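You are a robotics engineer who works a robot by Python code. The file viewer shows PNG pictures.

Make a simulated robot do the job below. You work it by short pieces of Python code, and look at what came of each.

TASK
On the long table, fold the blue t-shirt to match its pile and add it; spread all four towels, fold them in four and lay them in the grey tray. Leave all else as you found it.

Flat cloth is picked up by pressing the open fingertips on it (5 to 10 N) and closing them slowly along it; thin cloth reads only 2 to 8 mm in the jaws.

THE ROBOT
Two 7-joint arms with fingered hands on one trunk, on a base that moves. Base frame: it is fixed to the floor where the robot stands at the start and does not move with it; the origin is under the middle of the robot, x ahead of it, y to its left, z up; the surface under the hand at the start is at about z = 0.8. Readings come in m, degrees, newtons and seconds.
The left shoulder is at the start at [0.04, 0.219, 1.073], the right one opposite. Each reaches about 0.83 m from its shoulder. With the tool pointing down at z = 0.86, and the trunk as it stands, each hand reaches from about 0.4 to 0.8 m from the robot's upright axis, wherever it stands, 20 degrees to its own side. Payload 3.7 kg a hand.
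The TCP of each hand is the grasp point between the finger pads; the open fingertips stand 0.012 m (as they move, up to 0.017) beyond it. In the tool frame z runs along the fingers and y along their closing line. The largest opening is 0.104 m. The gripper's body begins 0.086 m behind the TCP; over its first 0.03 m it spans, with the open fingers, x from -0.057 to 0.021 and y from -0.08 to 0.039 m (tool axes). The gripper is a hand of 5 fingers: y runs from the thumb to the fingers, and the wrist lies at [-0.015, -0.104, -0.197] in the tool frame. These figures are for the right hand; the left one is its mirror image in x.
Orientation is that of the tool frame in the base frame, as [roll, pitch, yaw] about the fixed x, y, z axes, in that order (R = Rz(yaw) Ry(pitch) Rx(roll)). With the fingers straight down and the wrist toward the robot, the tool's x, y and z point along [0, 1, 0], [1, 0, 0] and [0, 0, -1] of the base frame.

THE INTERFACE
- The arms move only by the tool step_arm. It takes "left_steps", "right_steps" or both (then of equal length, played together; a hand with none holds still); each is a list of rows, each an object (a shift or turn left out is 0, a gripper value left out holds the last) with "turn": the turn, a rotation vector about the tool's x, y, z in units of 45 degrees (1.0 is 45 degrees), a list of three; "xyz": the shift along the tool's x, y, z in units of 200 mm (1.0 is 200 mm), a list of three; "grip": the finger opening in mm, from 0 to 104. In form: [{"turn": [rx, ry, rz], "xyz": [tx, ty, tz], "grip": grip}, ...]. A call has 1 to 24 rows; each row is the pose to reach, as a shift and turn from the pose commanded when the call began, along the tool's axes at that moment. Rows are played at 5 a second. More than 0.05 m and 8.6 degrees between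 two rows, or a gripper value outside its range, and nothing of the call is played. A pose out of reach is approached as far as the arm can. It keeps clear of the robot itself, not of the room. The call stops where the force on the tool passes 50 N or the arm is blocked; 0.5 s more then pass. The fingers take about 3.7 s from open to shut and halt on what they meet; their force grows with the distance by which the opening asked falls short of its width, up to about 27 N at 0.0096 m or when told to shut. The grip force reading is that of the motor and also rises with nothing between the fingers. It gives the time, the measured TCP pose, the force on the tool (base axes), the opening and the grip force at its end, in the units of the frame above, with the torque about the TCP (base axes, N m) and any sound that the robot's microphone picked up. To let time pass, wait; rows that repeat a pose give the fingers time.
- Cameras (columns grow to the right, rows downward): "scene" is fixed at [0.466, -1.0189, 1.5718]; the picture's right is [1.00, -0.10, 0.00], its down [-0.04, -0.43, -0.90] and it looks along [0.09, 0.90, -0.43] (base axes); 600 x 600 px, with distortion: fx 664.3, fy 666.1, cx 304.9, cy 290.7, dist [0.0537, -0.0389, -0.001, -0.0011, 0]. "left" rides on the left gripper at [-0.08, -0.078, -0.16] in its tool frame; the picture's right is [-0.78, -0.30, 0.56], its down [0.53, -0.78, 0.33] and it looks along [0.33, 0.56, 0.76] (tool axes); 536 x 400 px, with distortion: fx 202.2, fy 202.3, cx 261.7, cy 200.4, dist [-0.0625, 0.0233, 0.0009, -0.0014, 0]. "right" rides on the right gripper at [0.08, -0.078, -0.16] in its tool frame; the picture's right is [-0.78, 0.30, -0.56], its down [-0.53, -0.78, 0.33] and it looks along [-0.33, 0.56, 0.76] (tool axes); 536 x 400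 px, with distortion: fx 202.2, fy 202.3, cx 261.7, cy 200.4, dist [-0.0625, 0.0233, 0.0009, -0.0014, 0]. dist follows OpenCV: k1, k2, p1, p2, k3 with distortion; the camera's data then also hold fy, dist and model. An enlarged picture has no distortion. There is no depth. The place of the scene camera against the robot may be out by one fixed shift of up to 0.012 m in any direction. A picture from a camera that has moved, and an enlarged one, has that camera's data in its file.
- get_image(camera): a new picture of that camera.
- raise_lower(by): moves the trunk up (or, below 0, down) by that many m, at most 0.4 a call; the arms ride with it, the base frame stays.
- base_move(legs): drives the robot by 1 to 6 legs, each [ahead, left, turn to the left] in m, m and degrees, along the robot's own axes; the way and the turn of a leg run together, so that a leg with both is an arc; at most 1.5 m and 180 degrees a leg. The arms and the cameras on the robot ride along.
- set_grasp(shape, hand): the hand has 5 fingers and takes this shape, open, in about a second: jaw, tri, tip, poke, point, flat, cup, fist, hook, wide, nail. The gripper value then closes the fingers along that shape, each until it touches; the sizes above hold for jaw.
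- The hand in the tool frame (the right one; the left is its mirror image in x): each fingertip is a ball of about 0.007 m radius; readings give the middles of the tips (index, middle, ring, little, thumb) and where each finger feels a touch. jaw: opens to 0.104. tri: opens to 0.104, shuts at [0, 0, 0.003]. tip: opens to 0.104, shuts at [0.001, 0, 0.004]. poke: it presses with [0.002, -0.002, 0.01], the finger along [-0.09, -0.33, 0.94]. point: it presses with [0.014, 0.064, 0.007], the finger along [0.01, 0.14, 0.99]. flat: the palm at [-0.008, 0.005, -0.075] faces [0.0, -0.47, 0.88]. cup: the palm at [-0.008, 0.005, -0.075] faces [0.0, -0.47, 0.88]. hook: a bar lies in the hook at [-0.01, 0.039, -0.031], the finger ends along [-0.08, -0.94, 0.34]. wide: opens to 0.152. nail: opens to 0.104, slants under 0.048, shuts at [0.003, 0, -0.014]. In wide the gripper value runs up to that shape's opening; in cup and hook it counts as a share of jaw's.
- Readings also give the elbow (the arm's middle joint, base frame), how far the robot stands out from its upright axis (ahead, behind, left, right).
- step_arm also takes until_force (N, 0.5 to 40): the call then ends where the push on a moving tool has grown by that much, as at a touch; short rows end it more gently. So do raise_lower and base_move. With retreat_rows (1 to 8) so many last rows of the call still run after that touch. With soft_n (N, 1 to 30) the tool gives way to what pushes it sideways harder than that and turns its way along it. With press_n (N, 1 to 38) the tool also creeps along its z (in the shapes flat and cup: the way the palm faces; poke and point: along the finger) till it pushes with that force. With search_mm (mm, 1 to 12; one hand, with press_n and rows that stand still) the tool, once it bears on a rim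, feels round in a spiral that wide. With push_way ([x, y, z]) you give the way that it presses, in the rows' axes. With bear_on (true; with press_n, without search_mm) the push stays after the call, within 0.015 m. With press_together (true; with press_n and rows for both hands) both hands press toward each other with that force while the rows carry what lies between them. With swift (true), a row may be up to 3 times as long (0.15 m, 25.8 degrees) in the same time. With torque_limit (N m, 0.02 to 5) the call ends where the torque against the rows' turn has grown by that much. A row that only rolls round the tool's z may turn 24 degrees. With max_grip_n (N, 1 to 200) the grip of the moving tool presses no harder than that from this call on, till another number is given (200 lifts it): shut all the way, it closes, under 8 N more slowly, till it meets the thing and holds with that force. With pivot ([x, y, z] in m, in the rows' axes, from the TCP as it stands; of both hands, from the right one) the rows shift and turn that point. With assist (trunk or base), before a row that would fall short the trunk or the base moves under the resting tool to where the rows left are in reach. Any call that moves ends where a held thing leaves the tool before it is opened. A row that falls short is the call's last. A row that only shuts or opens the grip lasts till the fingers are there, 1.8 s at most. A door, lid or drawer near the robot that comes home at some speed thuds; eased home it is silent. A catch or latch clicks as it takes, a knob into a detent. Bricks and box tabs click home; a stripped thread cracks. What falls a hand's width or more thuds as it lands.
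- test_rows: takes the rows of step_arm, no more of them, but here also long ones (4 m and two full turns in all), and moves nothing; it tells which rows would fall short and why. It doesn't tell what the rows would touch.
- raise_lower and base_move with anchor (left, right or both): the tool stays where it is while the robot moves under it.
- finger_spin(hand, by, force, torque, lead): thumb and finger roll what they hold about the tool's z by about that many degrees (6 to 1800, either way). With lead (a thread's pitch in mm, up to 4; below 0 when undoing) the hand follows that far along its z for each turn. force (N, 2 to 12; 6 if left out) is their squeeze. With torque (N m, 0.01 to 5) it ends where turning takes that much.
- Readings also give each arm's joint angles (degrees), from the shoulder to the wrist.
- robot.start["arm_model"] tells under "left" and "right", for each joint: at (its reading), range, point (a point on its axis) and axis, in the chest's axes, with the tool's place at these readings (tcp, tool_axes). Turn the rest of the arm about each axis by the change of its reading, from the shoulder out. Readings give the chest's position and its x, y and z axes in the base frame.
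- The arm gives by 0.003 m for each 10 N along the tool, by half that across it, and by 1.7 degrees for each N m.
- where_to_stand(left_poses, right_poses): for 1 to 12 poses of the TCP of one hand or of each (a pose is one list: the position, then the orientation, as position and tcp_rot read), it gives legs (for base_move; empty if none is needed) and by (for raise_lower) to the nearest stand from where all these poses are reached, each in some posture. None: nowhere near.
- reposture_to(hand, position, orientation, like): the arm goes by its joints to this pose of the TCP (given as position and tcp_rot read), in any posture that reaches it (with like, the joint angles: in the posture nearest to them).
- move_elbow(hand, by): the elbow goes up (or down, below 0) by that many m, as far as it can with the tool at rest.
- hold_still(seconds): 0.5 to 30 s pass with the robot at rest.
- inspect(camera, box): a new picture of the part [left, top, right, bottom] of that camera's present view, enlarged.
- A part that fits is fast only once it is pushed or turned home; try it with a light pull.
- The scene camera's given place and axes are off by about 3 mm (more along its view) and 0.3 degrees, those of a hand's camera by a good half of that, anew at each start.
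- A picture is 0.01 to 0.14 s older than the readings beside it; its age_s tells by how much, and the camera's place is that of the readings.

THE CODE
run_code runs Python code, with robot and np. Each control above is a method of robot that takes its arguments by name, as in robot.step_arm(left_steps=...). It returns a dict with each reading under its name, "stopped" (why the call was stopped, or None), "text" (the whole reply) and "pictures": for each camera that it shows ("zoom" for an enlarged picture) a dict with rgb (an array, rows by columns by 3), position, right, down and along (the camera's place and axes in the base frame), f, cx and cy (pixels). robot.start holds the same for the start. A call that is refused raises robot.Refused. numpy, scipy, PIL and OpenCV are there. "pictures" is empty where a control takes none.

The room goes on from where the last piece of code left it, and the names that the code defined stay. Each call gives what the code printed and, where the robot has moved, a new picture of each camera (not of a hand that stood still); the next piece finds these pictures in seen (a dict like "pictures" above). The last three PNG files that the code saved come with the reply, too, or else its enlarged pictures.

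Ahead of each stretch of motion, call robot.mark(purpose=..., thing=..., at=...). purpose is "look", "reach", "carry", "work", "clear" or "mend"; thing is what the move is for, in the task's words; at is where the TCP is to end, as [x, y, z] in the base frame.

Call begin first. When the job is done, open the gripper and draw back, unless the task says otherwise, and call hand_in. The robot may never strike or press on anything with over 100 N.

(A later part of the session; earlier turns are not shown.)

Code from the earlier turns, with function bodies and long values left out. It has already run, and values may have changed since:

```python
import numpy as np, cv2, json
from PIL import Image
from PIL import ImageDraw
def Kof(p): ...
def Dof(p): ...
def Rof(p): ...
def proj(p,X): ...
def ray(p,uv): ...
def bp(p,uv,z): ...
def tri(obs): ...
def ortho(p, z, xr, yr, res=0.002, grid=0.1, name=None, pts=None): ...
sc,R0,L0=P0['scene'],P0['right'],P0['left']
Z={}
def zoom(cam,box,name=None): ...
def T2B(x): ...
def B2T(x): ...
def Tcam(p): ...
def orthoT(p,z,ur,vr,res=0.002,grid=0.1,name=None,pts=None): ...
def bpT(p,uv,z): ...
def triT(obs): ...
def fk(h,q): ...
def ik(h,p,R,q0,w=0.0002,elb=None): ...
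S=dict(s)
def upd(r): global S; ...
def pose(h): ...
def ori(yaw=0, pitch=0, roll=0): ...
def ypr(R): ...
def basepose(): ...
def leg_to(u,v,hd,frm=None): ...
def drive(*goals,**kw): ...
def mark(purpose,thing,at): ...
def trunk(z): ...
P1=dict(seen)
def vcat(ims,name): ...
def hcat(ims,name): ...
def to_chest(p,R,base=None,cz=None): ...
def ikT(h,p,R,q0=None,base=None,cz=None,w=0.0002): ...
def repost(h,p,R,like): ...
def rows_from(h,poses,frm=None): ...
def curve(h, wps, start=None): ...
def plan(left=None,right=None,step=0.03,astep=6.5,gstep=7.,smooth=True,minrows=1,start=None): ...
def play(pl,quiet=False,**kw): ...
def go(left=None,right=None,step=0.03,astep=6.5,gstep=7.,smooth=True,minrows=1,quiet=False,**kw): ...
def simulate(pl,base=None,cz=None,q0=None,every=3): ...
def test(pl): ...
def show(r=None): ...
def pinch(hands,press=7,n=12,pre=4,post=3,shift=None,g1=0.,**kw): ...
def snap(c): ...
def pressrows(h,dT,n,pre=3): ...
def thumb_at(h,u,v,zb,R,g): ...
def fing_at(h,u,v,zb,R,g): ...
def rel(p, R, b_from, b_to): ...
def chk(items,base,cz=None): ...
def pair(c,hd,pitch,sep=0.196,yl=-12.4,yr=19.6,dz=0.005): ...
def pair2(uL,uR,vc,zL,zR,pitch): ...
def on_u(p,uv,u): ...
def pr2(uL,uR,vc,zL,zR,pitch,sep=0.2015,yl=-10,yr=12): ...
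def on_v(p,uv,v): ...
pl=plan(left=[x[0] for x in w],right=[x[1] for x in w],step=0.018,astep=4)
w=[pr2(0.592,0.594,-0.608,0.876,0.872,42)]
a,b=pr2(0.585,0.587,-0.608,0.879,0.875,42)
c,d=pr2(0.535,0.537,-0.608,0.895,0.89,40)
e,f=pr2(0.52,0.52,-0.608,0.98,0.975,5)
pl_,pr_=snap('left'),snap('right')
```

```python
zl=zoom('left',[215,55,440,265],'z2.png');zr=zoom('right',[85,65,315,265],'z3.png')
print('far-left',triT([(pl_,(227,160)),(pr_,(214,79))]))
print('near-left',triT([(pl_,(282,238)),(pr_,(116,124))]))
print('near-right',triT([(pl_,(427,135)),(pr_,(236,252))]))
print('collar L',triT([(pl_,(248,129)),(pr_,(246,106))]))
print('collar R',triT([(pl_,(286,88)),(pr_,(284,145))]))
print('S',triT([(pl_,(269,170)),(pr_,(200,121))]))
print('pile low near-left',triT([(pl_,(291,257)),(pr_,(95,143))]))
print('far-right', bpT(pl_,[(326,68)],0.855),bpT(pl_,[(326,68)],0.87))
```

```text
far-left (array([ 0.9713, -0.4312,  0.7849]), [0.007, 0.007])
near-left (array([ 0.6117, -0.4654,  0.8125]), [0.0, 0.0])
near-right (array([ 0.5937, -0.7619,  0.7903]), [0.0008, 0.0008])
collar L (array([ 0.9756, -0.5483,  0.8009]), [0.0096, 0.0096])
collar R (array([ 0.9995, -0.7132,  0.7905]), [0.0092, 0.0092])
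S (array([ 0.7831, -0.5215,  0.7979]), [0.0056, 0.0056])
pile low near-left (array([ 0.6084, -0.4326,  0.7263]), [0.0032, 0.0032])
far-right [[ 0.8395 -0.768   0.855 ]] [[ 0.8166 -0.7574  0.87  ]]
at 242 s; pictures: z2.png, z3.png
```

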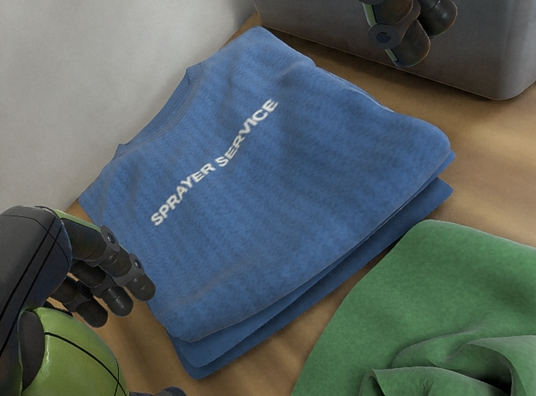

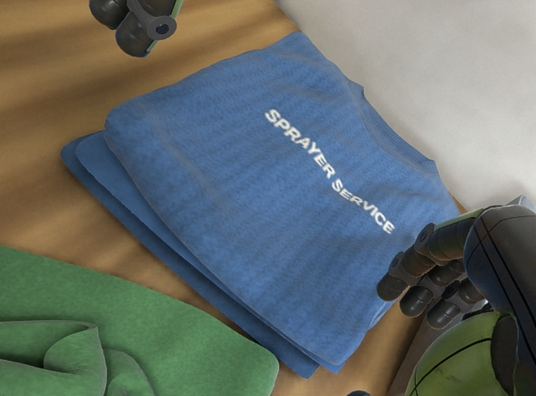

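```python
zl=zoom('left',[325,160,536,400],'z2.png');zr=zoom('right',[0,175,220,400],'z3.png')
t=Z['l_tray1']
print('tray bottom',bpT(t,[(218,349),(48,244),(487,178),(250,90)],0.80))
for z in [0.87,0.88,0.89]: print(z,bpT(t,[(231,282),(45,182),(262,7),(535,75)],z).round(3).tolist())
hcat([orthoT(P1['left'],0.815,(0.2,0.62),(-1.12,-0.42),0.0012,grid=0.05),orthoT(P1['right'],0.81,(0.2,0.62),(-1.12,-0.42),0.0012,grid=0.05)],'a.png')
```

```text
tray bottom [[ 0.5971 -0.7952  0.8   ]
 [ 0.9246 -0.7942  0.8   ]
 [ 0.5912 -1.0701  0.8   ]
 [ 0.9207 -1.08    0.8   ]]
0.87 [[0.623, -0.821, 0.87], [0.962, -0.821, 0.87], [0.961, -1.115, 0.87], [0.622, -1.112, 0.87]]
0.88 [[0.617, -0.815, 0.88], [0.951, -0.814, 0.88], [0.95, -1.105, 0.88], [0.615, -1.102, 0.88]]
0.89 [[0.61, -0.809, 0.89], [0.941, -0.808, 0.89], [0.939, -1.095, 0.89], [0.609, -1.092, 0.89]]
at 242 s; pictures: z2.png, z3.png, a.png
```

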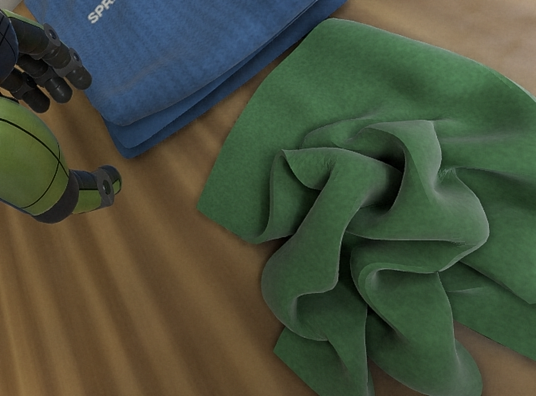

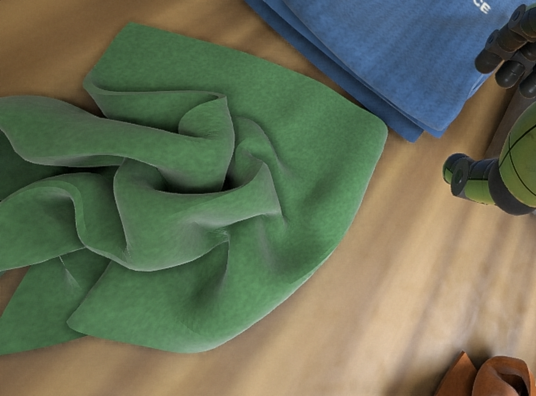

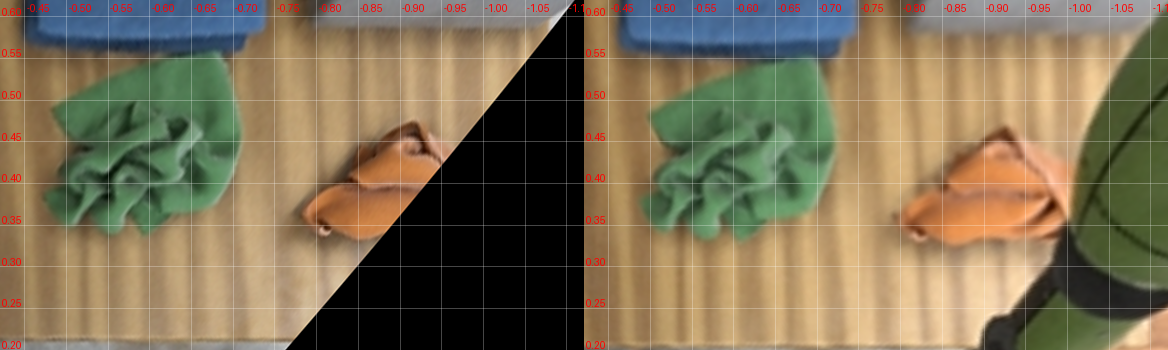

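```python
A=bpT(pl_,[(335,290)],0.803)[0];print(A, bpT(pl_,[(352,244),(364,307)],0.805))
mark('reach','green towel',[A[0]+0.0,A[1]-0.04,0.815])
r=go(left=[([A[0]-0.002,A[1]-0.036,0.885],ori(-58),52)],right=[([0.50,-0.82,1.0],ori(15,10),50)],step=0.02)
pl_=snap('left')
orthoT(pl_,0.803,(0.33,0.62),(-0.72,-0.40),0.0005,grid=0.05,name='a.png');
```

```text
[ 0.4888 -0.4933  0.803 ] [[ 0.5271 -0.5566  0.805 ]
 [ 0.4504 -0.5146  0.805 ]]
L [ 0.4862 -0.5294  0.8851] [-58.   -0.   -0.2] F [0.6 0.4 0. ] open 0.0514 gf 0.1 q [ 63  46 -79 117  61 -54  14] elb [ 0.32 -0.17  1.09]
R [ 0.4996 -0.8205  0.9991] [14.9 10.   0. ] F [0.  0.2 0.2] open 0.0497 gf 0.0 q [ 102   74 -107  137   47  -56   63] elb [ 0.22 -1.12  1.21]
t 243.8 base [ 0.072 -0.598  0.4  ] chest z 1.1915 out [0.49, 0.32, 0.5, 0.59]
at 244 s; pictures: scene, right, left, a.png
```

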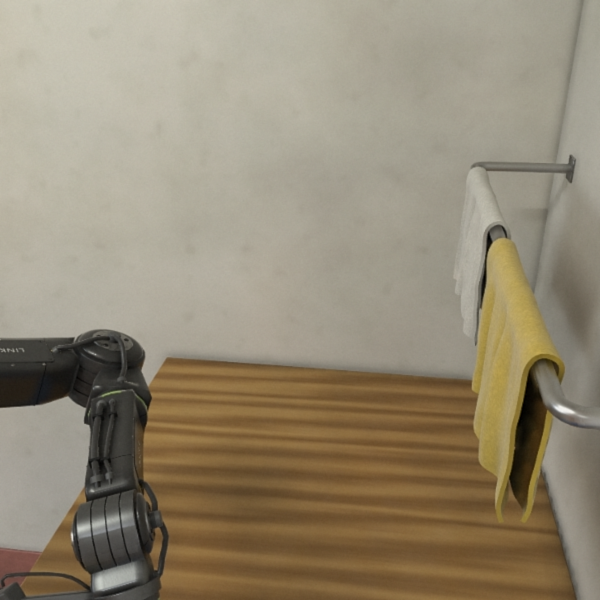

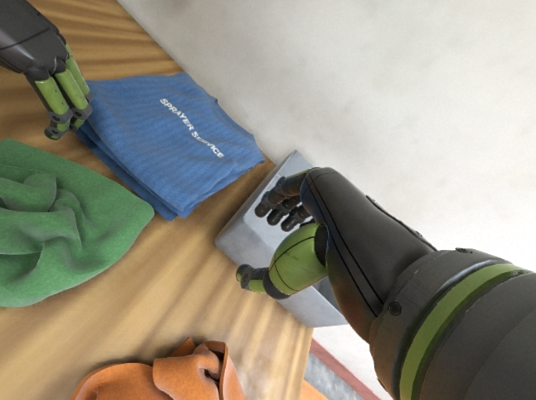

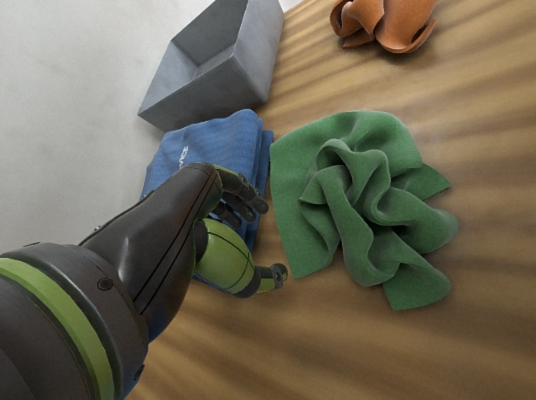

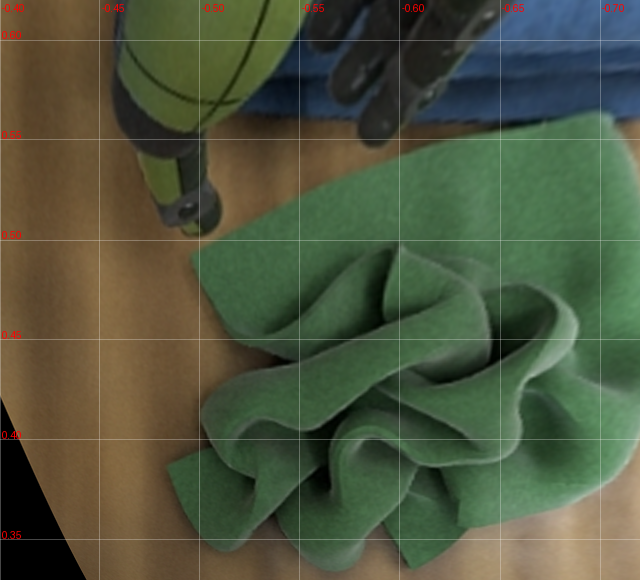

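```python
r=go(left=[([0.4925,-0.543,0.84],ori(-70),52),([0.4925,-0.543,0.817],)],step=0.014,quiet=True)
r=pinch(['left'],press=7,n=11,pre=4,post=3,shift={'left':0.008})
zoom('left',[190,150,370,330],'z2.png');
```

```text
| left_mean force: [-0.24, 2.18, 7.7]
  | right_mean force: [0.42, -0.01, -0.04]
L [ 0.4963 -0.5508  0.8115] [-69.9   0.2   0.1] F [-0.3  2.   6.7] open 0.0115 gf 26.9 q [ 58  39 -83 103  68 -45  -8] elb [ 0.33 -0.2   1.06]
R [ 0.4994 -0.8206  0.9995] [14.9  9.9  0. ] F [0.4 0.2 0. ] open 0.0497 gf 0.1 q [ 102   74 -107  137   48  -56   63] elb [ 0.22 -1.12  1.21]
t 250.2 base [ 0.072 -0.598  0.4  ] chest z 1.1915 out [0.49, 0.32, 0.47, 0.59]
at 250 s; pictures: scene, left, z2.png
```

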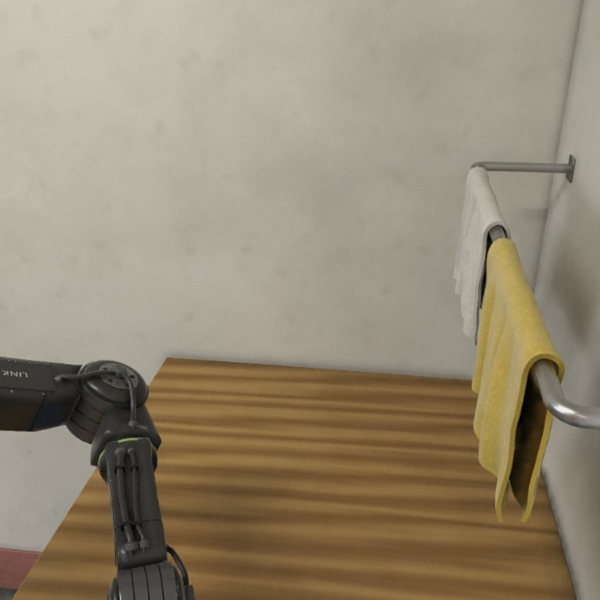

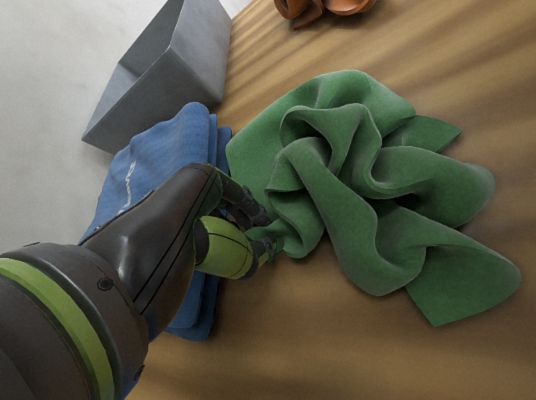

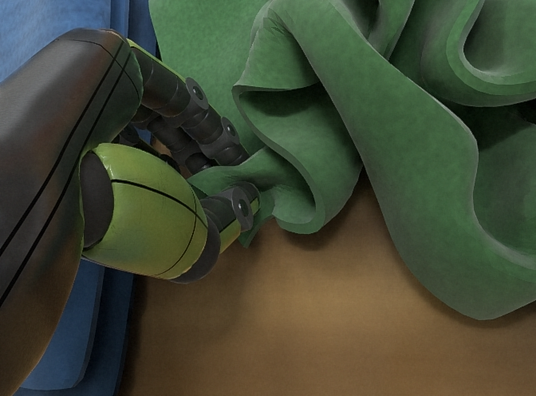

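```python
mark('carry','green towel',[0.45,-0.05,1.35])
pl=plan(left=[([0.49,-0.545,0.86],ori(-68,3)),([0.485,-0.51,1.05],ori(-55,22)),([0.53,-0.46,1.35],ori(-40,48))],
        right=[([0.50,-0.82,1.01],ori(12,10,10),55),([0.50,-0.79,1.05],ori(5,5,45),65),([0.50,-0.75,1.10],ori(-10,0,85),80)],step=0.03)
simulate(pl,every=4);test(pl)
```

```text
l 0 [ 0.493 -0.549  0.83 ] [ 59  40 -82 106  67 -46  -6] elb [ 0.33 -0.19  1.06] 
l 4 [ 0.487 -0.534  0.924] [ 63  50 -76 120  68 -46   4] elb [ 0.31 -0.15  1.09] 
l 8 [ 0.485 -0.508  1.063] [ 69  62 -64 132  72 -44  18] elb [ 0.26 -0.1   1.14] 
l 12 [ 0.499 -0.483  1.208] [ 81  66 -52 131  80 -46  25] elb [ 0.25 -0.09  1.18] 
l 16 [ 0.52  -0.466  1.312] [ 90  63 -48 123  81 -50  28] elb [ 0.27 -0.1   1.2 ] 
l 18 [ 0.53 -0.46  1.35] [ 94  60 -47 119  80 -51  29] elb [ 0.28 -0.11  1.22] 
r 0 [ 0.5   -0.82   1.004] [ 102   77 -107  136   51  -52   61] elb [ 0.2  -1.12  1.21] 
r 4 [ 0.5   -0.814  1.024] [ 102   83 -105  131   69  -39   55] elb [ 0.18 -1.13  1.2 ] 
r 8 [ 0.5   -0.788  1.052] [  99   85 -105  126   97  -25   45] elb [ 0.17 -1.13  1.2 ] 
r 12 [ 0.5   -0.768  1.078] [  93   86 -106  128  108   -7   45] elb [ 0.16 -1.13  1.19] 
r 16 [ 0.5   -0.755  1.095] [  88   85 -107  131  103    7   58] elb [ 0.16 -1.13  1.19] 
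r 18 [ 0.5  -0.75  1.1 ] [  87   84 -108  132  107   13   57] elb [ 0.17 -1.13  1.18] 
every row is in reach
left fingertips at the last pose, as now bent (base frame): [[0.407, -0.584, 1.353], [0.42, -0.576, 1.354], [0.43, -0.562, 1.352], [0.438, -0.547, 1.362], [0.401, -0.572, 1.343]]
right fingertips at the last pose, as now bent (base frame): [[0.34, -0.856, 1.105], [0.339, -0.857, 1.088], [0.337, -0.862, 1.072], [0.334, -0.875, 1.058], [0.28, -0.831, 1.099]]
at 250 s; pictures: scene
```

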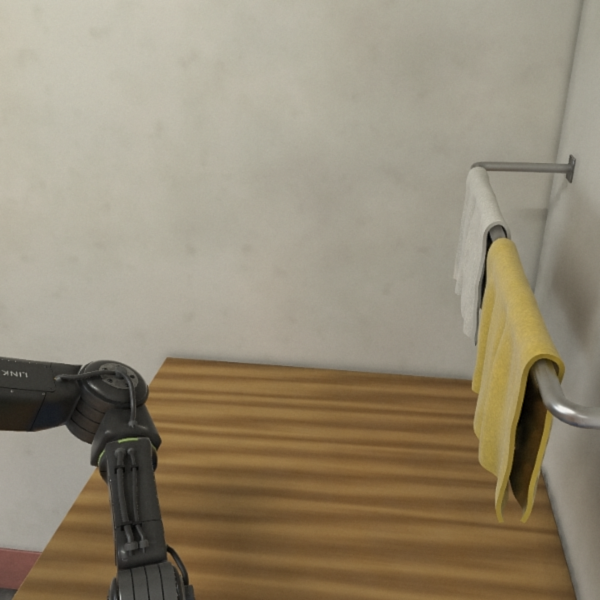

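```python
r=upd(robot.move_elbow(hand='right',by=-0.22));show(r)
pl=plan(left=[([0.49,-0.545,0.86],ori(-68,3)),([0.485,-0.51,1.05],ori(-55,22)),([0.53,-0.46,1.35],ori(-40,48))],
        right=[([0.50,-0.82,1.01],ori(12,10,10),55),([0.505,-0.79,1.05],ori(5,5,45),65),([0.51,-0.75,1.10],ori(-10,0,85),80)],step=0.03)
simulate(pl,every=6)
r=play(pl)
r=drive((-0.03,-0.2,0))
```

```text
L [ 0.4965 -0.5508  0.8114] [-69.9   0.2   0.1] F [-0.2  1.7  6.8] open 0.0112 gf 27.1 q [ 58  39 -83 103  68 -45  -8] elb [ 0.33 -0.2   1.06]
R [ 0.5    -0.8203  0.9997] [15.  10.1  0.1] F [ 0.1  0.2 -0.3] open 0.0497 gf 0.1 q [ 23  46 -11 137  44 -90  29] elb [ 0.22 -1.04  0.99]
t 253.0 base [ 0.072 -0.598  0.4  ] chest z 1.1914 out [0.49, 0.32, 0.47, 0.52]
l 0 [ 0.493 -0.549  0.83 ] [ 59  40 -82 106  67 -46  -6] elb [ 0.33 -0.19  1.06] 
l 6 [ 0.486 -0.522  0.989] [ 65  56 -69 127  69 -45  11] elb [ 0.29 -0.12  1.12] 
l 12 [ 0.499 -0.483  1.208] [ 80  66 -52 131  80 -47  25] elb [ 0.25 -0.09  1.18] 
l 18 [ 0.53 -0.46  1.35] [ 93  60 -46 119  80 -51  29] elb [ 0.28 -0.11  1.21] 
r 0 [ 0.5   -0.82   1.004] [ 21  46  -7 136  47 -88  29] elb [ 0.21 -1.04  0.99] 
r 6 [ 0.503 -0.801  1.038] [ 18  39   7 127  68 -85  35] elb [ 0.21 -1.02  0.97] 
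r 12 [ 0.508 -0.768  1.078] [ 12  26  16 127  74 -76  48] elb [ 0.19 -0.96  0.92] 
r 18 [ 0.51 -0.75  1.1 ] [  7  14  18 130  72 -68  55] elb [ 0.17 -0.9   0.89] 
L [ 0.5294 -0.4613  1.3462] [-40.3  47.9  -0.1] F [ 0.8  0.6 -0.3] open 0.0059 gf 27.4 q [ 92  61 -45 119  81 -51  28] elb [ 0.28 -0.11  1.21]
R [ 0.5107 -0.7495  1.0999] [-10.   -0.3  84.8] F [ 1.5  0.3 -0.1] open 0.0788 gf 0.0 q [  7  16  16 130  71 -67  57] elb [ 0.17 -0.91  0.89]
t 257.9 base [ 0.072 -0.598  0.4  ] chest z 1.191 out [0.5, 0.32, 0.57, 0.39]
STOPPED: stopped in leg 1: the robot was blocked (left forearm on something outside, left, 1.23 m up); the commanded pose is now the measured one
  | the left forearm leant on something, up to 20 N
  | stops so far: 1
L [ 0.4336 -0.0792  1.346 ] [-40.9  47.9  -0.1] F [ 0.6  0.1 -0.2] open 0.0059 gf 27.1 q [ 92  61 -45 119  81 -51  28] elb [0.18 0.27 1.21]
R [ 0.4119 -0.367   1.0999] [-10.6  -0.3  84.8] F [ 1.2 -0.   0. ] open 0.0788 gf 0.2 q [  7  16  16 130  71 -67  57] elb [ 0.07 -0.52  0.89]
t 262.1 base [-0.023 -0.217 -0.2  ] chest z 1.191 out [0.5, 0.32, 0.57, 0.39]
at 262 s; pictures: scene, right, left
```

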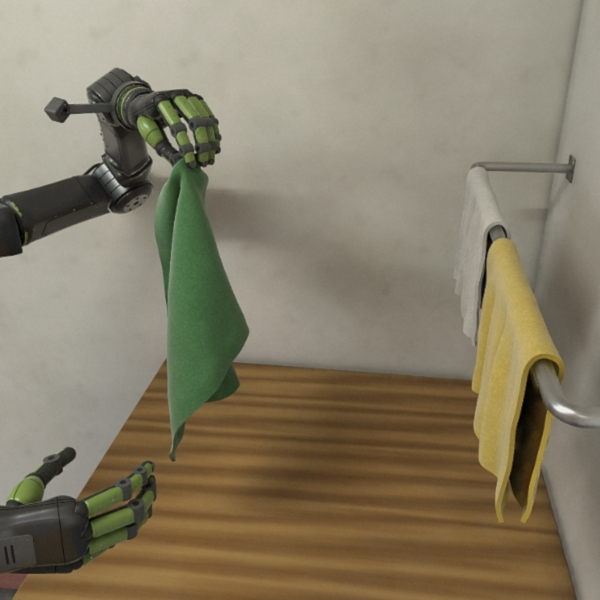

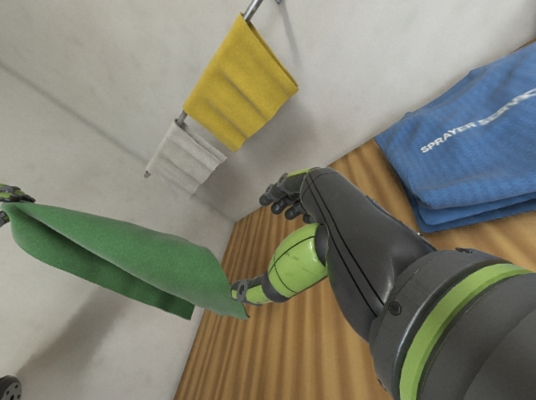

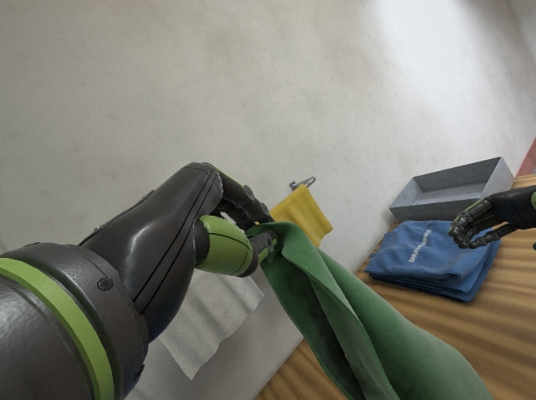

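```python
WALL_V=0.335
_drive0=drive
def drive(*goals,**kw):
    o=S['stands out']
    for g in goals:
        a=np.radians(g[2]);ext=max(o[2]*np.cos(a)+max(0.2*np.sin(a),0),0.26)
        assert g[1]+ext<WALL_V-0.03,('too near the left wall',g,o)
        assert np.hypot(g[0]+0.14,g[1]+1.0)>0.44,('too near the bowl',g)
    return _drive0(*goals,**kw)
mark('mend','green towel',[0.43,-0.18,1.346])
r=drive((-0.023,-0.32,0))
sc2,pr_,pl_=snap('scene'),snap('right'),snap('left')
zs=zoom('scene',[120,170,340,520],'z1.png');zr=zoom('right',[0,170,270,360],'z2.png')
```

```text
| stops so far: 1
L [ 0.4328 -0.1817  1.3464] [-40.8  47.9   0. ] F [ 0.7  0.3 -0.3] open 0.0059 gf 27.0 q [ 92  61 -45 119  81 -51  28] elb [0.18 0.17 1.21]
R [ 0.4116 -0.4699  1.0999] [-10.4  -0.3  84.8] F [ 1.7  0.1 -0.3] open 0.0788 gf 0.1 q [  7  16  16 130  71 -67  57] elb [ 0.07 -0.63  0.89]
t 263.9 base [-0.022 -0.316 -0.1  ] chest z 1.1912 out [0.5, 0.32, 0.57, 0.39]
at 264 s; pictures: scene, right, left, z1.png, z2.png
```

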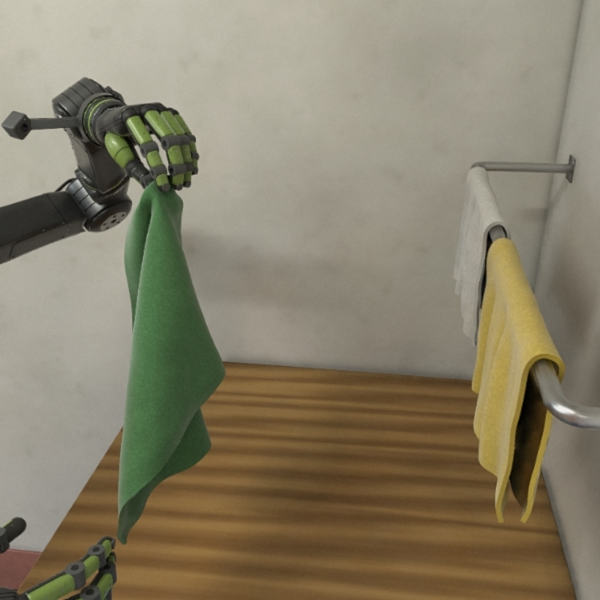

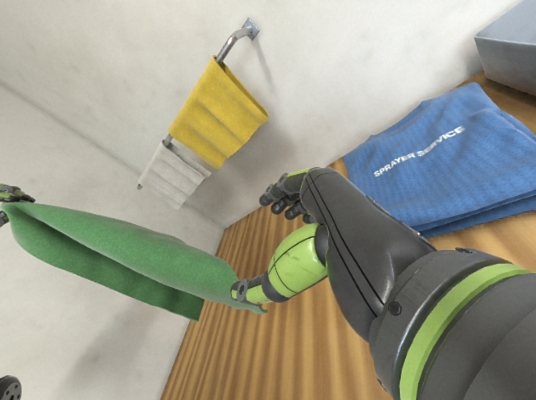

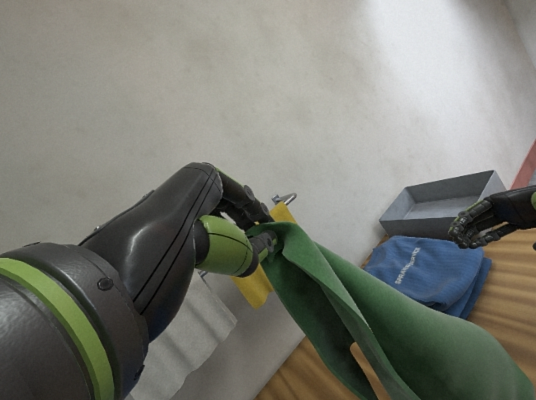

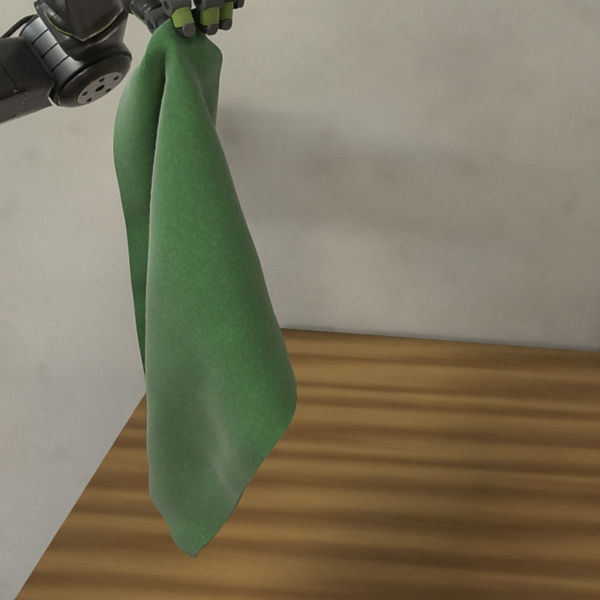

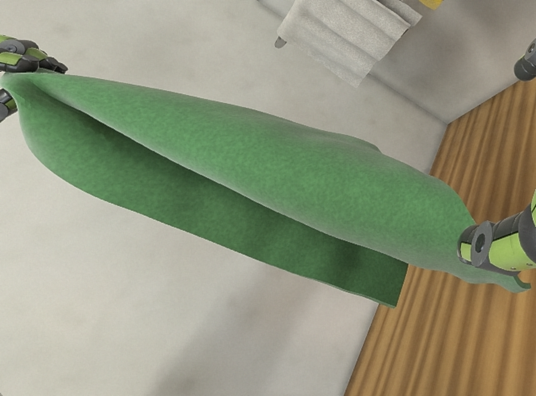

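```python
r=upd(robot.hold_still(seconds=4))
sc2,pr_,pl_=snap('scene'),snap('right'),snap('left')
zs=zoom('scene',[20,170,400,550],'z1.png');zr=zoom('right',[0,170,290,380],'z2.png');zl=zoom('left',[250,200,536,400],'z3.png')
```

```text
at 271 s; pictures: scene, z1.png, z2.png, z3.png
```

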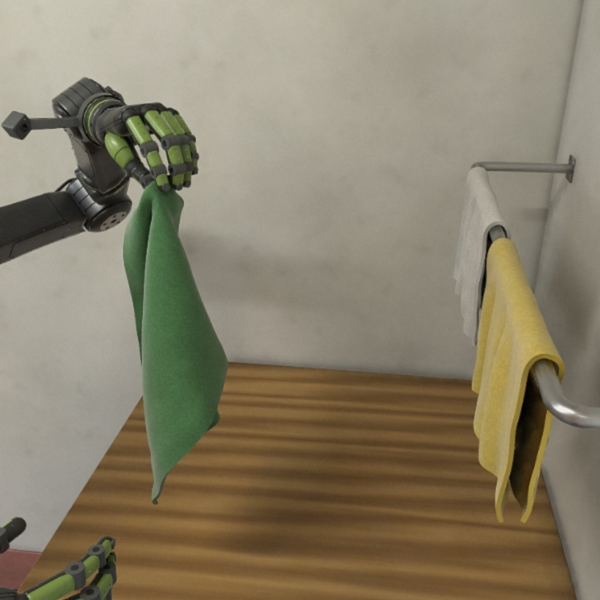

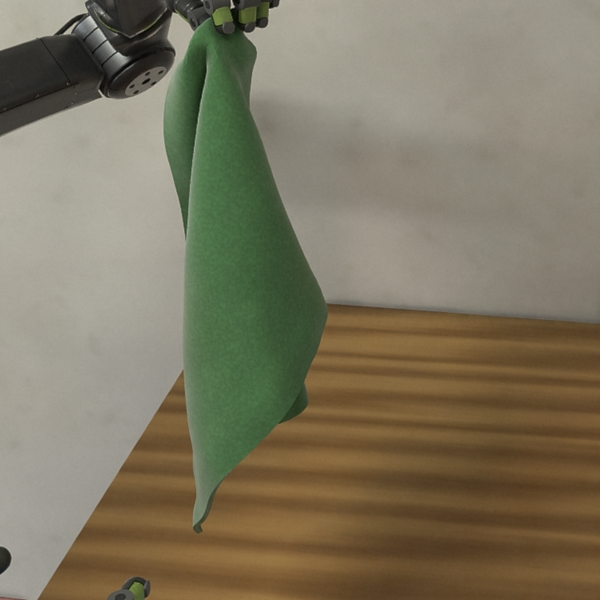

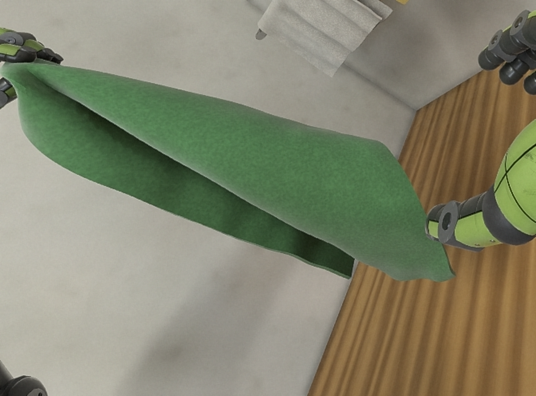

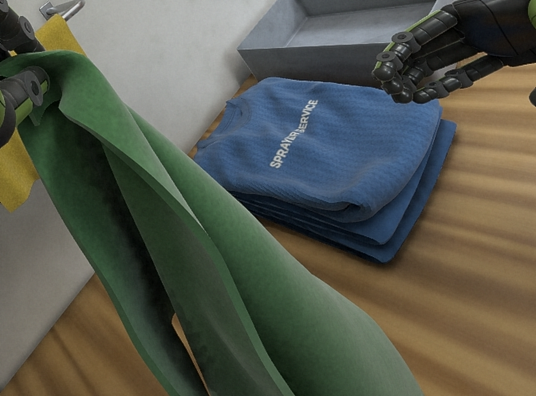

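```python
T=pose('left')[0]
X,e=triT([(zs,(197,532)),(zr,(454,274))]);print('lowest',X,e,np.linalg.norm(X-T))
X,e=triT([(zs,(327,316)),(zr,(383,143))]);print('far bulge',X,e,np.linalg.norm(X-T))
o=B2T(zr['position']);d=B2T(ray(zr,(351,278))[0])
for t in np.arange(0.35,0.7,0.03):
    X=o+d*t;print(round(t,2),X,round(np.linalg.norm(X-T),3),proj(sc2,T2B(X)).round(),proj(pl_,T2B(X)).round())
```

```text
lowest [ 0.3978 -0.2526  0.9422] [0.0059, 0.0059] 0.41177544160377105
far bulge [ 0.5052 -0.1852  1.0793] [0.0394, 0.0394] 0.27643781365016507
0.35 [ 0.3602 -0.287   1.0589] 0.315 [[ 95. 454.]] [[564. 413.]]
0.38 [ 0.3647 -0.2598  1.0472] 0.317 [[109. 448.]] [[562. 452.]]
0.41 [ 0.3692 -0.2325  1.0355] 0.321 [[123. 442.]] [[561. 498.]]
0.44 [ 0.3737 -0.2053  1.0238] 0.329 [[135. 436.]] [[-10000. -10000.]]
0.47 [ 0.3782 -0.178   1.0121] 0.339 [[146. 431.]] [[-10000. -10000.]]
0.5 [ 0.3827 -0.1508  1.0003] 0.351 [[157. 426.]] [[-10000. -10000.]]
0.53 [ 0.3871 -0.1235  0.9886] 0.365 [[168. 422.]] [[-10000. -10000.]]
0.56 [ 0.3916 -0.0963  0.9769] 0.381 [[177. 417.]] [[-10000. -10000.]]
0.59 [ 0.3961 -0.069   0.9652] 0.399 [[186. 413.]] [[-10000. -10000.]]
0.62 [ 0.4006 -0.0418  0.9535] 0.418 [[195. 409.]] [[-10000. -10000.]]
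0.65 [ 0.4051 -0.0145  0.9418] 0.438 [[203. 406.]] [[-10000. -10000.]]
0.68 [0.4095 0.0127 0.93  ] 0.459 [[210. 402.]] [[-10000. -10000.]]
at 271 s; pictures: none, as the robot has not moved
```

```python
mark('work','green towel',[0.50,-0.2,1.38])
pl=plan(left=[([0.50,-0.20,1.38],ori(20,58))],step=0.008,astep=3.5)
simulate(pl,every=6);test(pl)
r=play(pl)
r=upd(robot.hold_still(seconds=2))
sc2,pr_,pl_=snap('scene'),snap('right'),snap('left')
zs=zoom('scene',[20,140,400,520],'z1.png');zr=zoom('right',[0,130,290,350],'z2.png')
```

```text
l 0 [ 0.435 -0.181  1.347] [ 93  60 -45 121  76 -53  33] elb [0.19 0.17 1.21] 
l 6 [ 0.457 -0.187  1.358] [100  51 -52 126  49 -72  55] elb [0.23 0.14 1.24] 
l 12 [ 0.485 -0.196  1.372] [ 112   35  -70  120   28 -100   71] elb [0.27 0.07 1.3 ] 
l 17 [ 0.5  -0.2   1.38] [ 117   25  -78  112   22 -111   76] elb [0.28 0.02 1.33] 
every row is in reach
left fingertips at the last pose, as now bent (base frame): [[0.45, -0.318, 1.389], [0.446, -0.3, 1.388], [0.438, -0.286, 1.386], [0.427, -0.272, 1.393], [0.437, -0.317, 1.379]]
  | stops so far: 1
L [ 0.5008 -0.2011  1.3805] [19.5 58.1  0.6] F [ 0.4 -0.2  0. ] open 0.0059 gf 26.5 q [ 111   24  -71  112   16 -112   69] elb [0.29 0.02 1.3 ]
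R [ 0.412  -0.4699  1.0996] [-10.4  -0.3  84.8] F [ 2. -0.  0.] open 0.0788 gf 0.0 q [  7  16  17 130  71 -67  57] elb [ 0.07 -0.63  0.89]
t 276.2 base [-0.022 -0.315 -0.1  ] chest z 1.191 out [0.55, 0.32, 0.4, 0.39]
at 279 s; pictures: scene, left, z1.png, z2.png
```

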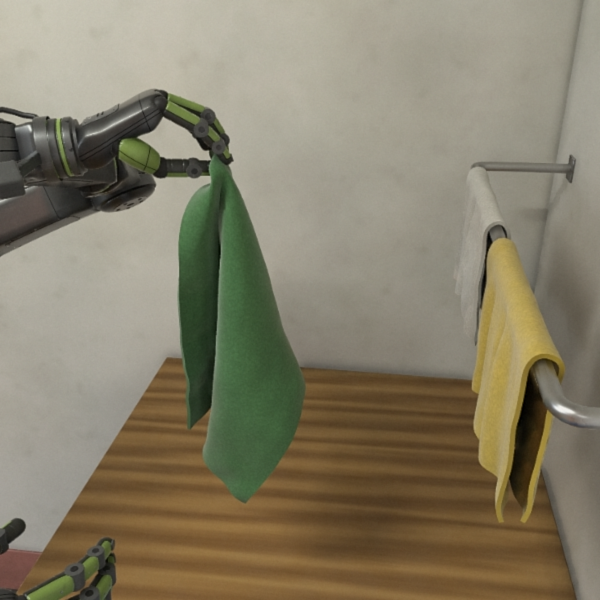

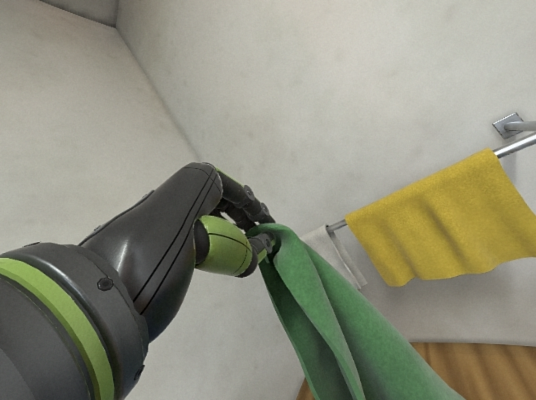

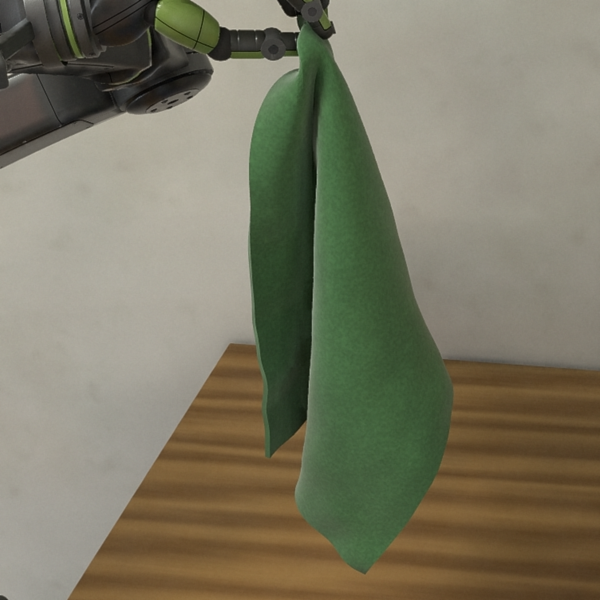

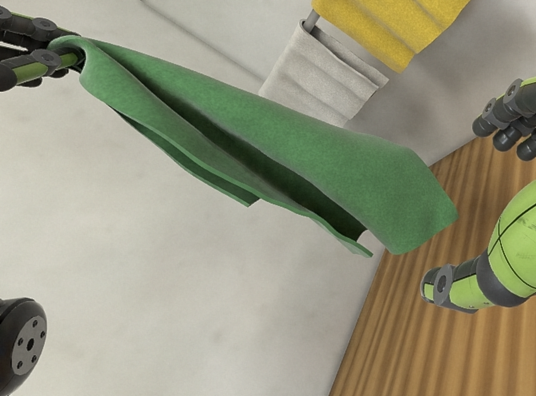

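```python
T=pose('left')[0]
X,e=triT([(zs,(268,457)),(zr,(371,255))]);print('corner',X,e,np.linalg.norm(X-T));C=X
X,e=triT([(zs,(365,573)),(zr,(457,214))]);print('lowest',X,e,np.linalg.norm(X-T))
X,e=triT([(zs,(296,495)),(zr,(394,254))]);print('bulge',X,e,np.linalg.norm(X-T))
X,e=triT([(zs,(305,420)),(zr,(365,232))]);print('lower edge',X,e,np.linalg.norm(X-T))
print('left tcp in scene',proj(zs,T2B(T)),'in right',proj(zr,T2B(T)))
print('right tips in scene',proj(sc2,T2B(pose('right')[0]+np.array(S['right_fingertips'])@pose('right')[1].T)).round())
zoom('right',[150,250,250,330],'z2.png');zoom('scene',[160,360,250,450],'z1.png');
```

```text
corner [ 0.4538 -0.2108  1.0414] [0.0049, 0.0049] 0.3424753165998723
lowest [ 0.5379 -0.2465  0.9626] [0.0047, 0.0047] 0.4220052081019764
bulge [ 0.4718 -0.2055  1.0067] [0.0001, 0.0001] 0.374946629065042
lower edge [ 0.481  -0.1868  1.0563] [0.0111, 0.0111] 0.3251125843103814
left tcp in scene [[305.1888  51.5552]] in right [[49.8329 45.2931]]
right tips in scene [[105. 558.]
 [106. 575.]
 [106. 594.]
 [ 97. 618.]
 [ 16. 541.]]
at 279 s; pictures: z2.png, z1.png
```

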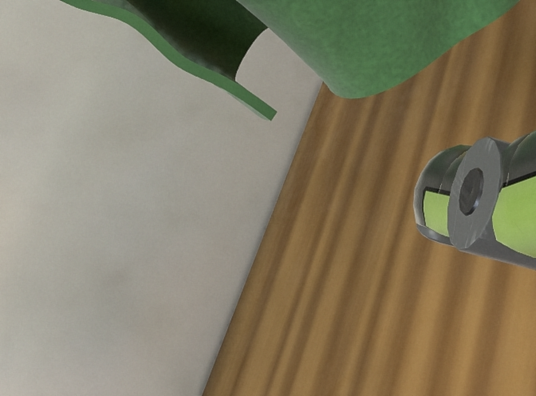

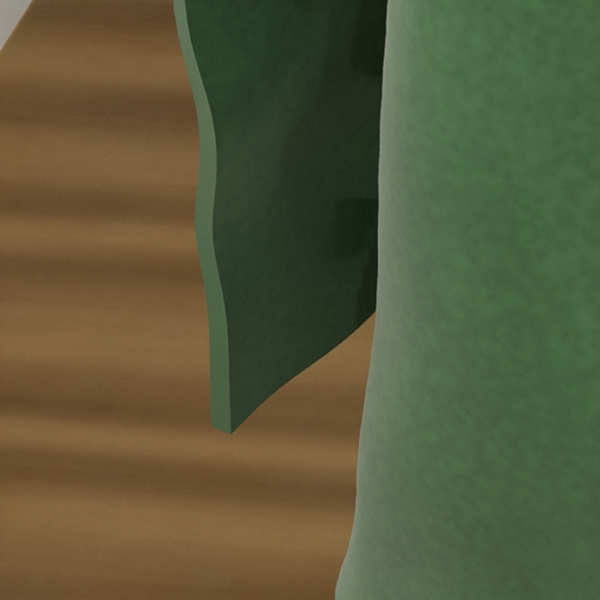

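```python
def tipsT(h): return pose(h)[0]+np.array(S[h+'_fingertips'])@pose(h)[1].T
def overlay(p,pts,name,rad=None):
    I=Image.fromarray(p['rgb']);d=ImageDraw.Draw(I)
    for X in np.atleast_2d(pts):
        u,v=proj(p,T2B(X))[0];r_=4 if rad is None else p['f']*rad/np.dot(T2B(X)-p['position'],p['along'])
        d.ellipse([u-r_,v-r_,u+r_,v+r_],outline=(255,0,0))
    I.save(name);return I
z1=zoom('scene',[0,480,130,600]);overlay(z1,tipsT('right'),'z1.png',0.007);print(proj(z1,T2B(tipsT('right'))).round())
z2=zoom('scene',[160,100,260,200]);overlay(z2,tipsT('left'),'z2.png',0.007);print(proj(z2,T2B(tipsT('left'))).round())
z3=zoom('right',[210,160,330,330]);overlay(z3,tipsT('right'),'z3.png',0.007)
```

```text
[[485. 402.]
 [489. 478.]
 [489. 563.]
 [448. 675.]
 [ 74. 318.]]
[[392. 391.]
 [371. 370.]
 [328. 366.]
 [267. 311.]
 [319. 449.]]
at 279 s; pictures: z1.png, z2.png, z3.png
```

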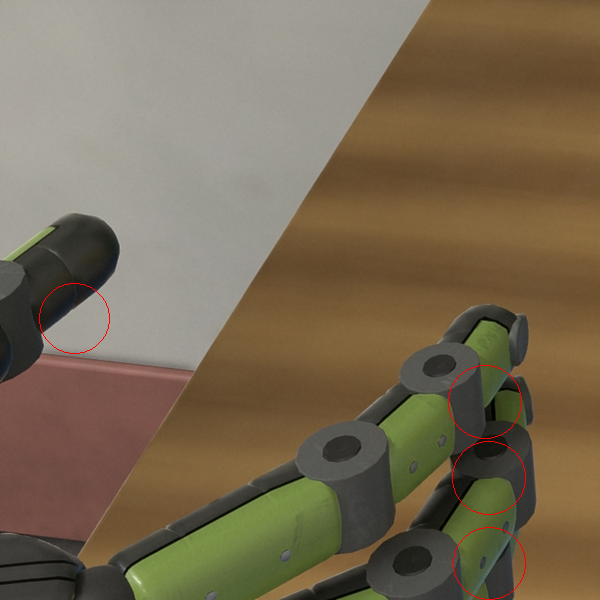

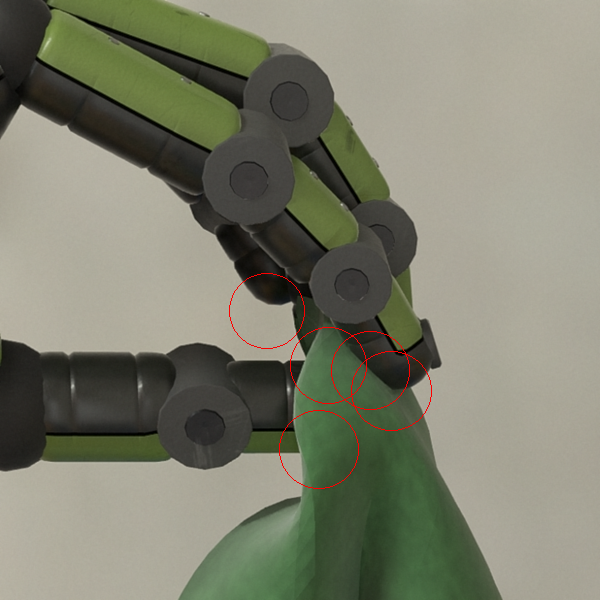

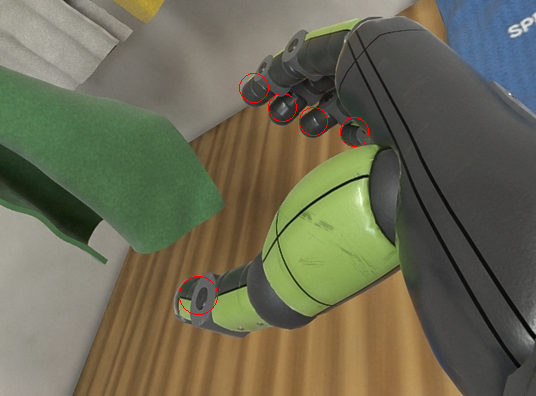

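```python
def fixcam(p,h):
    q=dict(p);dd={'right':(0.002,-0.0134),'left':(0.001,-0.008)}[h]
    q['position']=p['position']-(dd[0]*sc['right']+dd[1]*sc['down']);return q
C,e=triT([(fixcam(zs,'right'),(268,457)),(zr,(371,255))]);print('corner',C,e)
print('bulge',triT([(fixcam(zs,'right'),(296,495)),(zr,(394,254))]))
hd=66;ax=np.array([np.cos(np.radians(hd)),np.sin(np.radians(hd)),0]);nl=np.array([-ax[1],ax[0],0])
G=C+0.018*ax+0.007*nl+[0,0,0.035]
Rg=ori(hd-90,0,90)
mark('reach','green towel',G)
pl=plan(right=[(G-0.13*ax+[0,0,0.005],ori(hd-88,0,89),50),(G-0.065*ax,Rg,40)],step=0.02)
simulate(pl,every=4)
r=play(pl)
pr_=snap('right');z1=zoom('scene',[60,330,280,550]);overlay(fixcam(z1,'right'),[C,G],'z1.png');z3=zoom('right',[160,140,340,330]);overlay(z3,[C,G],'z3.png');
```

```text
corner [ 0.4531 -0.2219  1.0401] [0.001, 0.001]
bulge (array([ 0.471 , -0.2163,  1.0057]), [0.0061, 0.0061])
r 0 [ 0.409 -0.456  1.098] [  5  14  15 132  68 -66  58] elb [ 0.06 -0.61  0.89] 
r 4 [ 0.402 -0.375  1.086] [ -1  -3   1 139  42 -61  60] elb [ 0.03 -0.52  0.87] 
r 8 [ 0.412 -0.287  1.077] [ -7 -18 -16 134  19 -49  57] elb [-0.   -0.43  0.89] 
r 10 [ 0.428 -0.262  1.075] [ -5 -19 -20 129  13 -45  61] elb [ 0.01 -0.42  0.89] 
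  | stops so far: 1
L [ 0.5002 -0.1994  1.3803] [19.4 58.1  0.6] F [ 0.5  0.  -0.1] open 0.0059 gf 26.7 q [ 110   24  -71  112   16 -112   69] elb [0.29 0.02 1.3 ]
R [ 0.4278 -0.2614  1.0751] [-23.8  -0.1  90. ] F [ 1.4  0.1 -0.1] open 0.0388 gf 0.0 q [  6   2 -33 128  -4 -43  98] elb [ 0.07 -0.54  0.88]
t 282.1 base [-0.022 -0.315 -0.1  ] chest z 1.1913 out [0.55, 0.32, 0.4, 0.29]
at 282 s; pictures: scene, right, z1.png, z3.png
```

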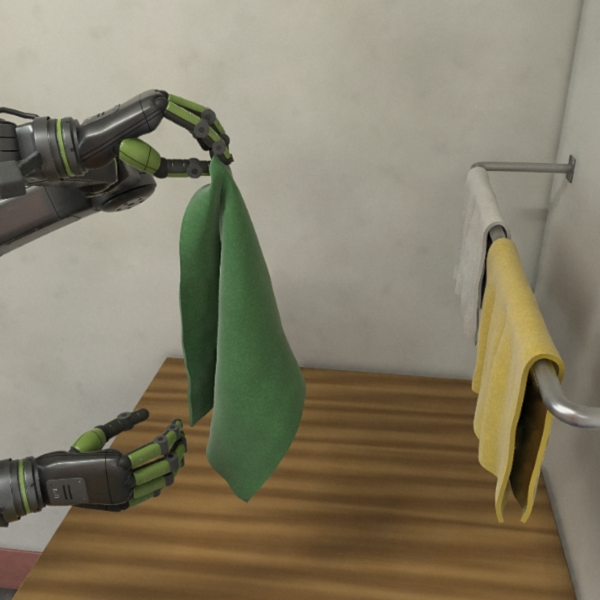

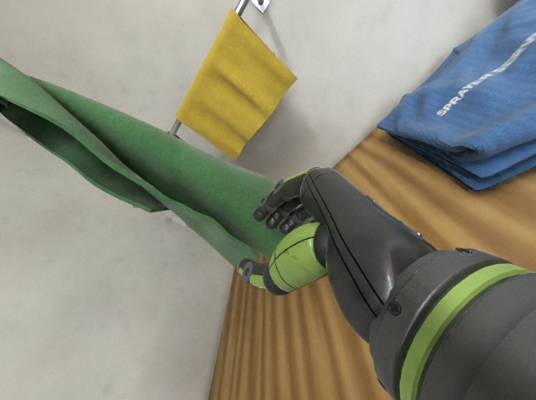

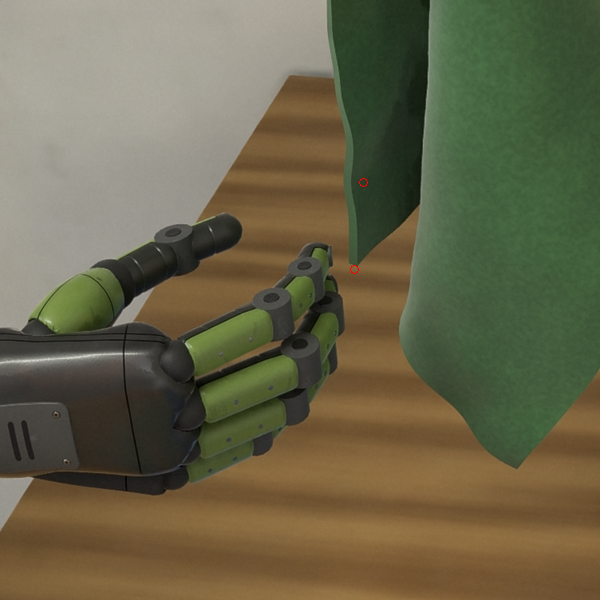

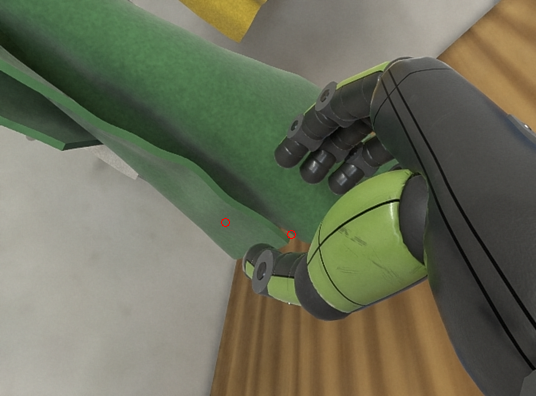

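```python
G=C+0.02*ax+0.005*nl+[0,0,0.028]
r=go(right=[(G,Rg,40)],step=0.012,quiet=True)
z3=zoom('right',[180,160,340,320],'z3.png')
r=go(right=[(G-0.004*nl,Rg,0),(None,None,0)],gstep=5,minrows=10)
z1=zoom('scene',[100,330,280,510],'z1.png');z3=zoom('right',[180,160,340,320],'z2.png')
```

```text
| stops so far: 1
L [ 0.5004 -0.199   1.38  ] [19.4 58.   0.6] F [ 0.4  0.1 -0.3] open 0.0059 gf 26.4 q [ 110   24  -71  112   16 -112   69] elb [0.29 0.02 1.3 ]
R [ 0.4595 -0.2036  1.0678] [-24.4   0.4  90.1] F [ 1.   0.1 -0.1] open 0.0049 gf 26.6 q [ 16  -1 -42 116 -18 -41 114] elb [ 0.11 -0.52  0.89]
t 288.9 base [-0.022 -0.315 -0.1  ] chest z 1.1913 out [0.55, 0.32, 0.4, 0.28]
at 289 s; pictures: scene, right, z3.png, z1.png, z2.png
```

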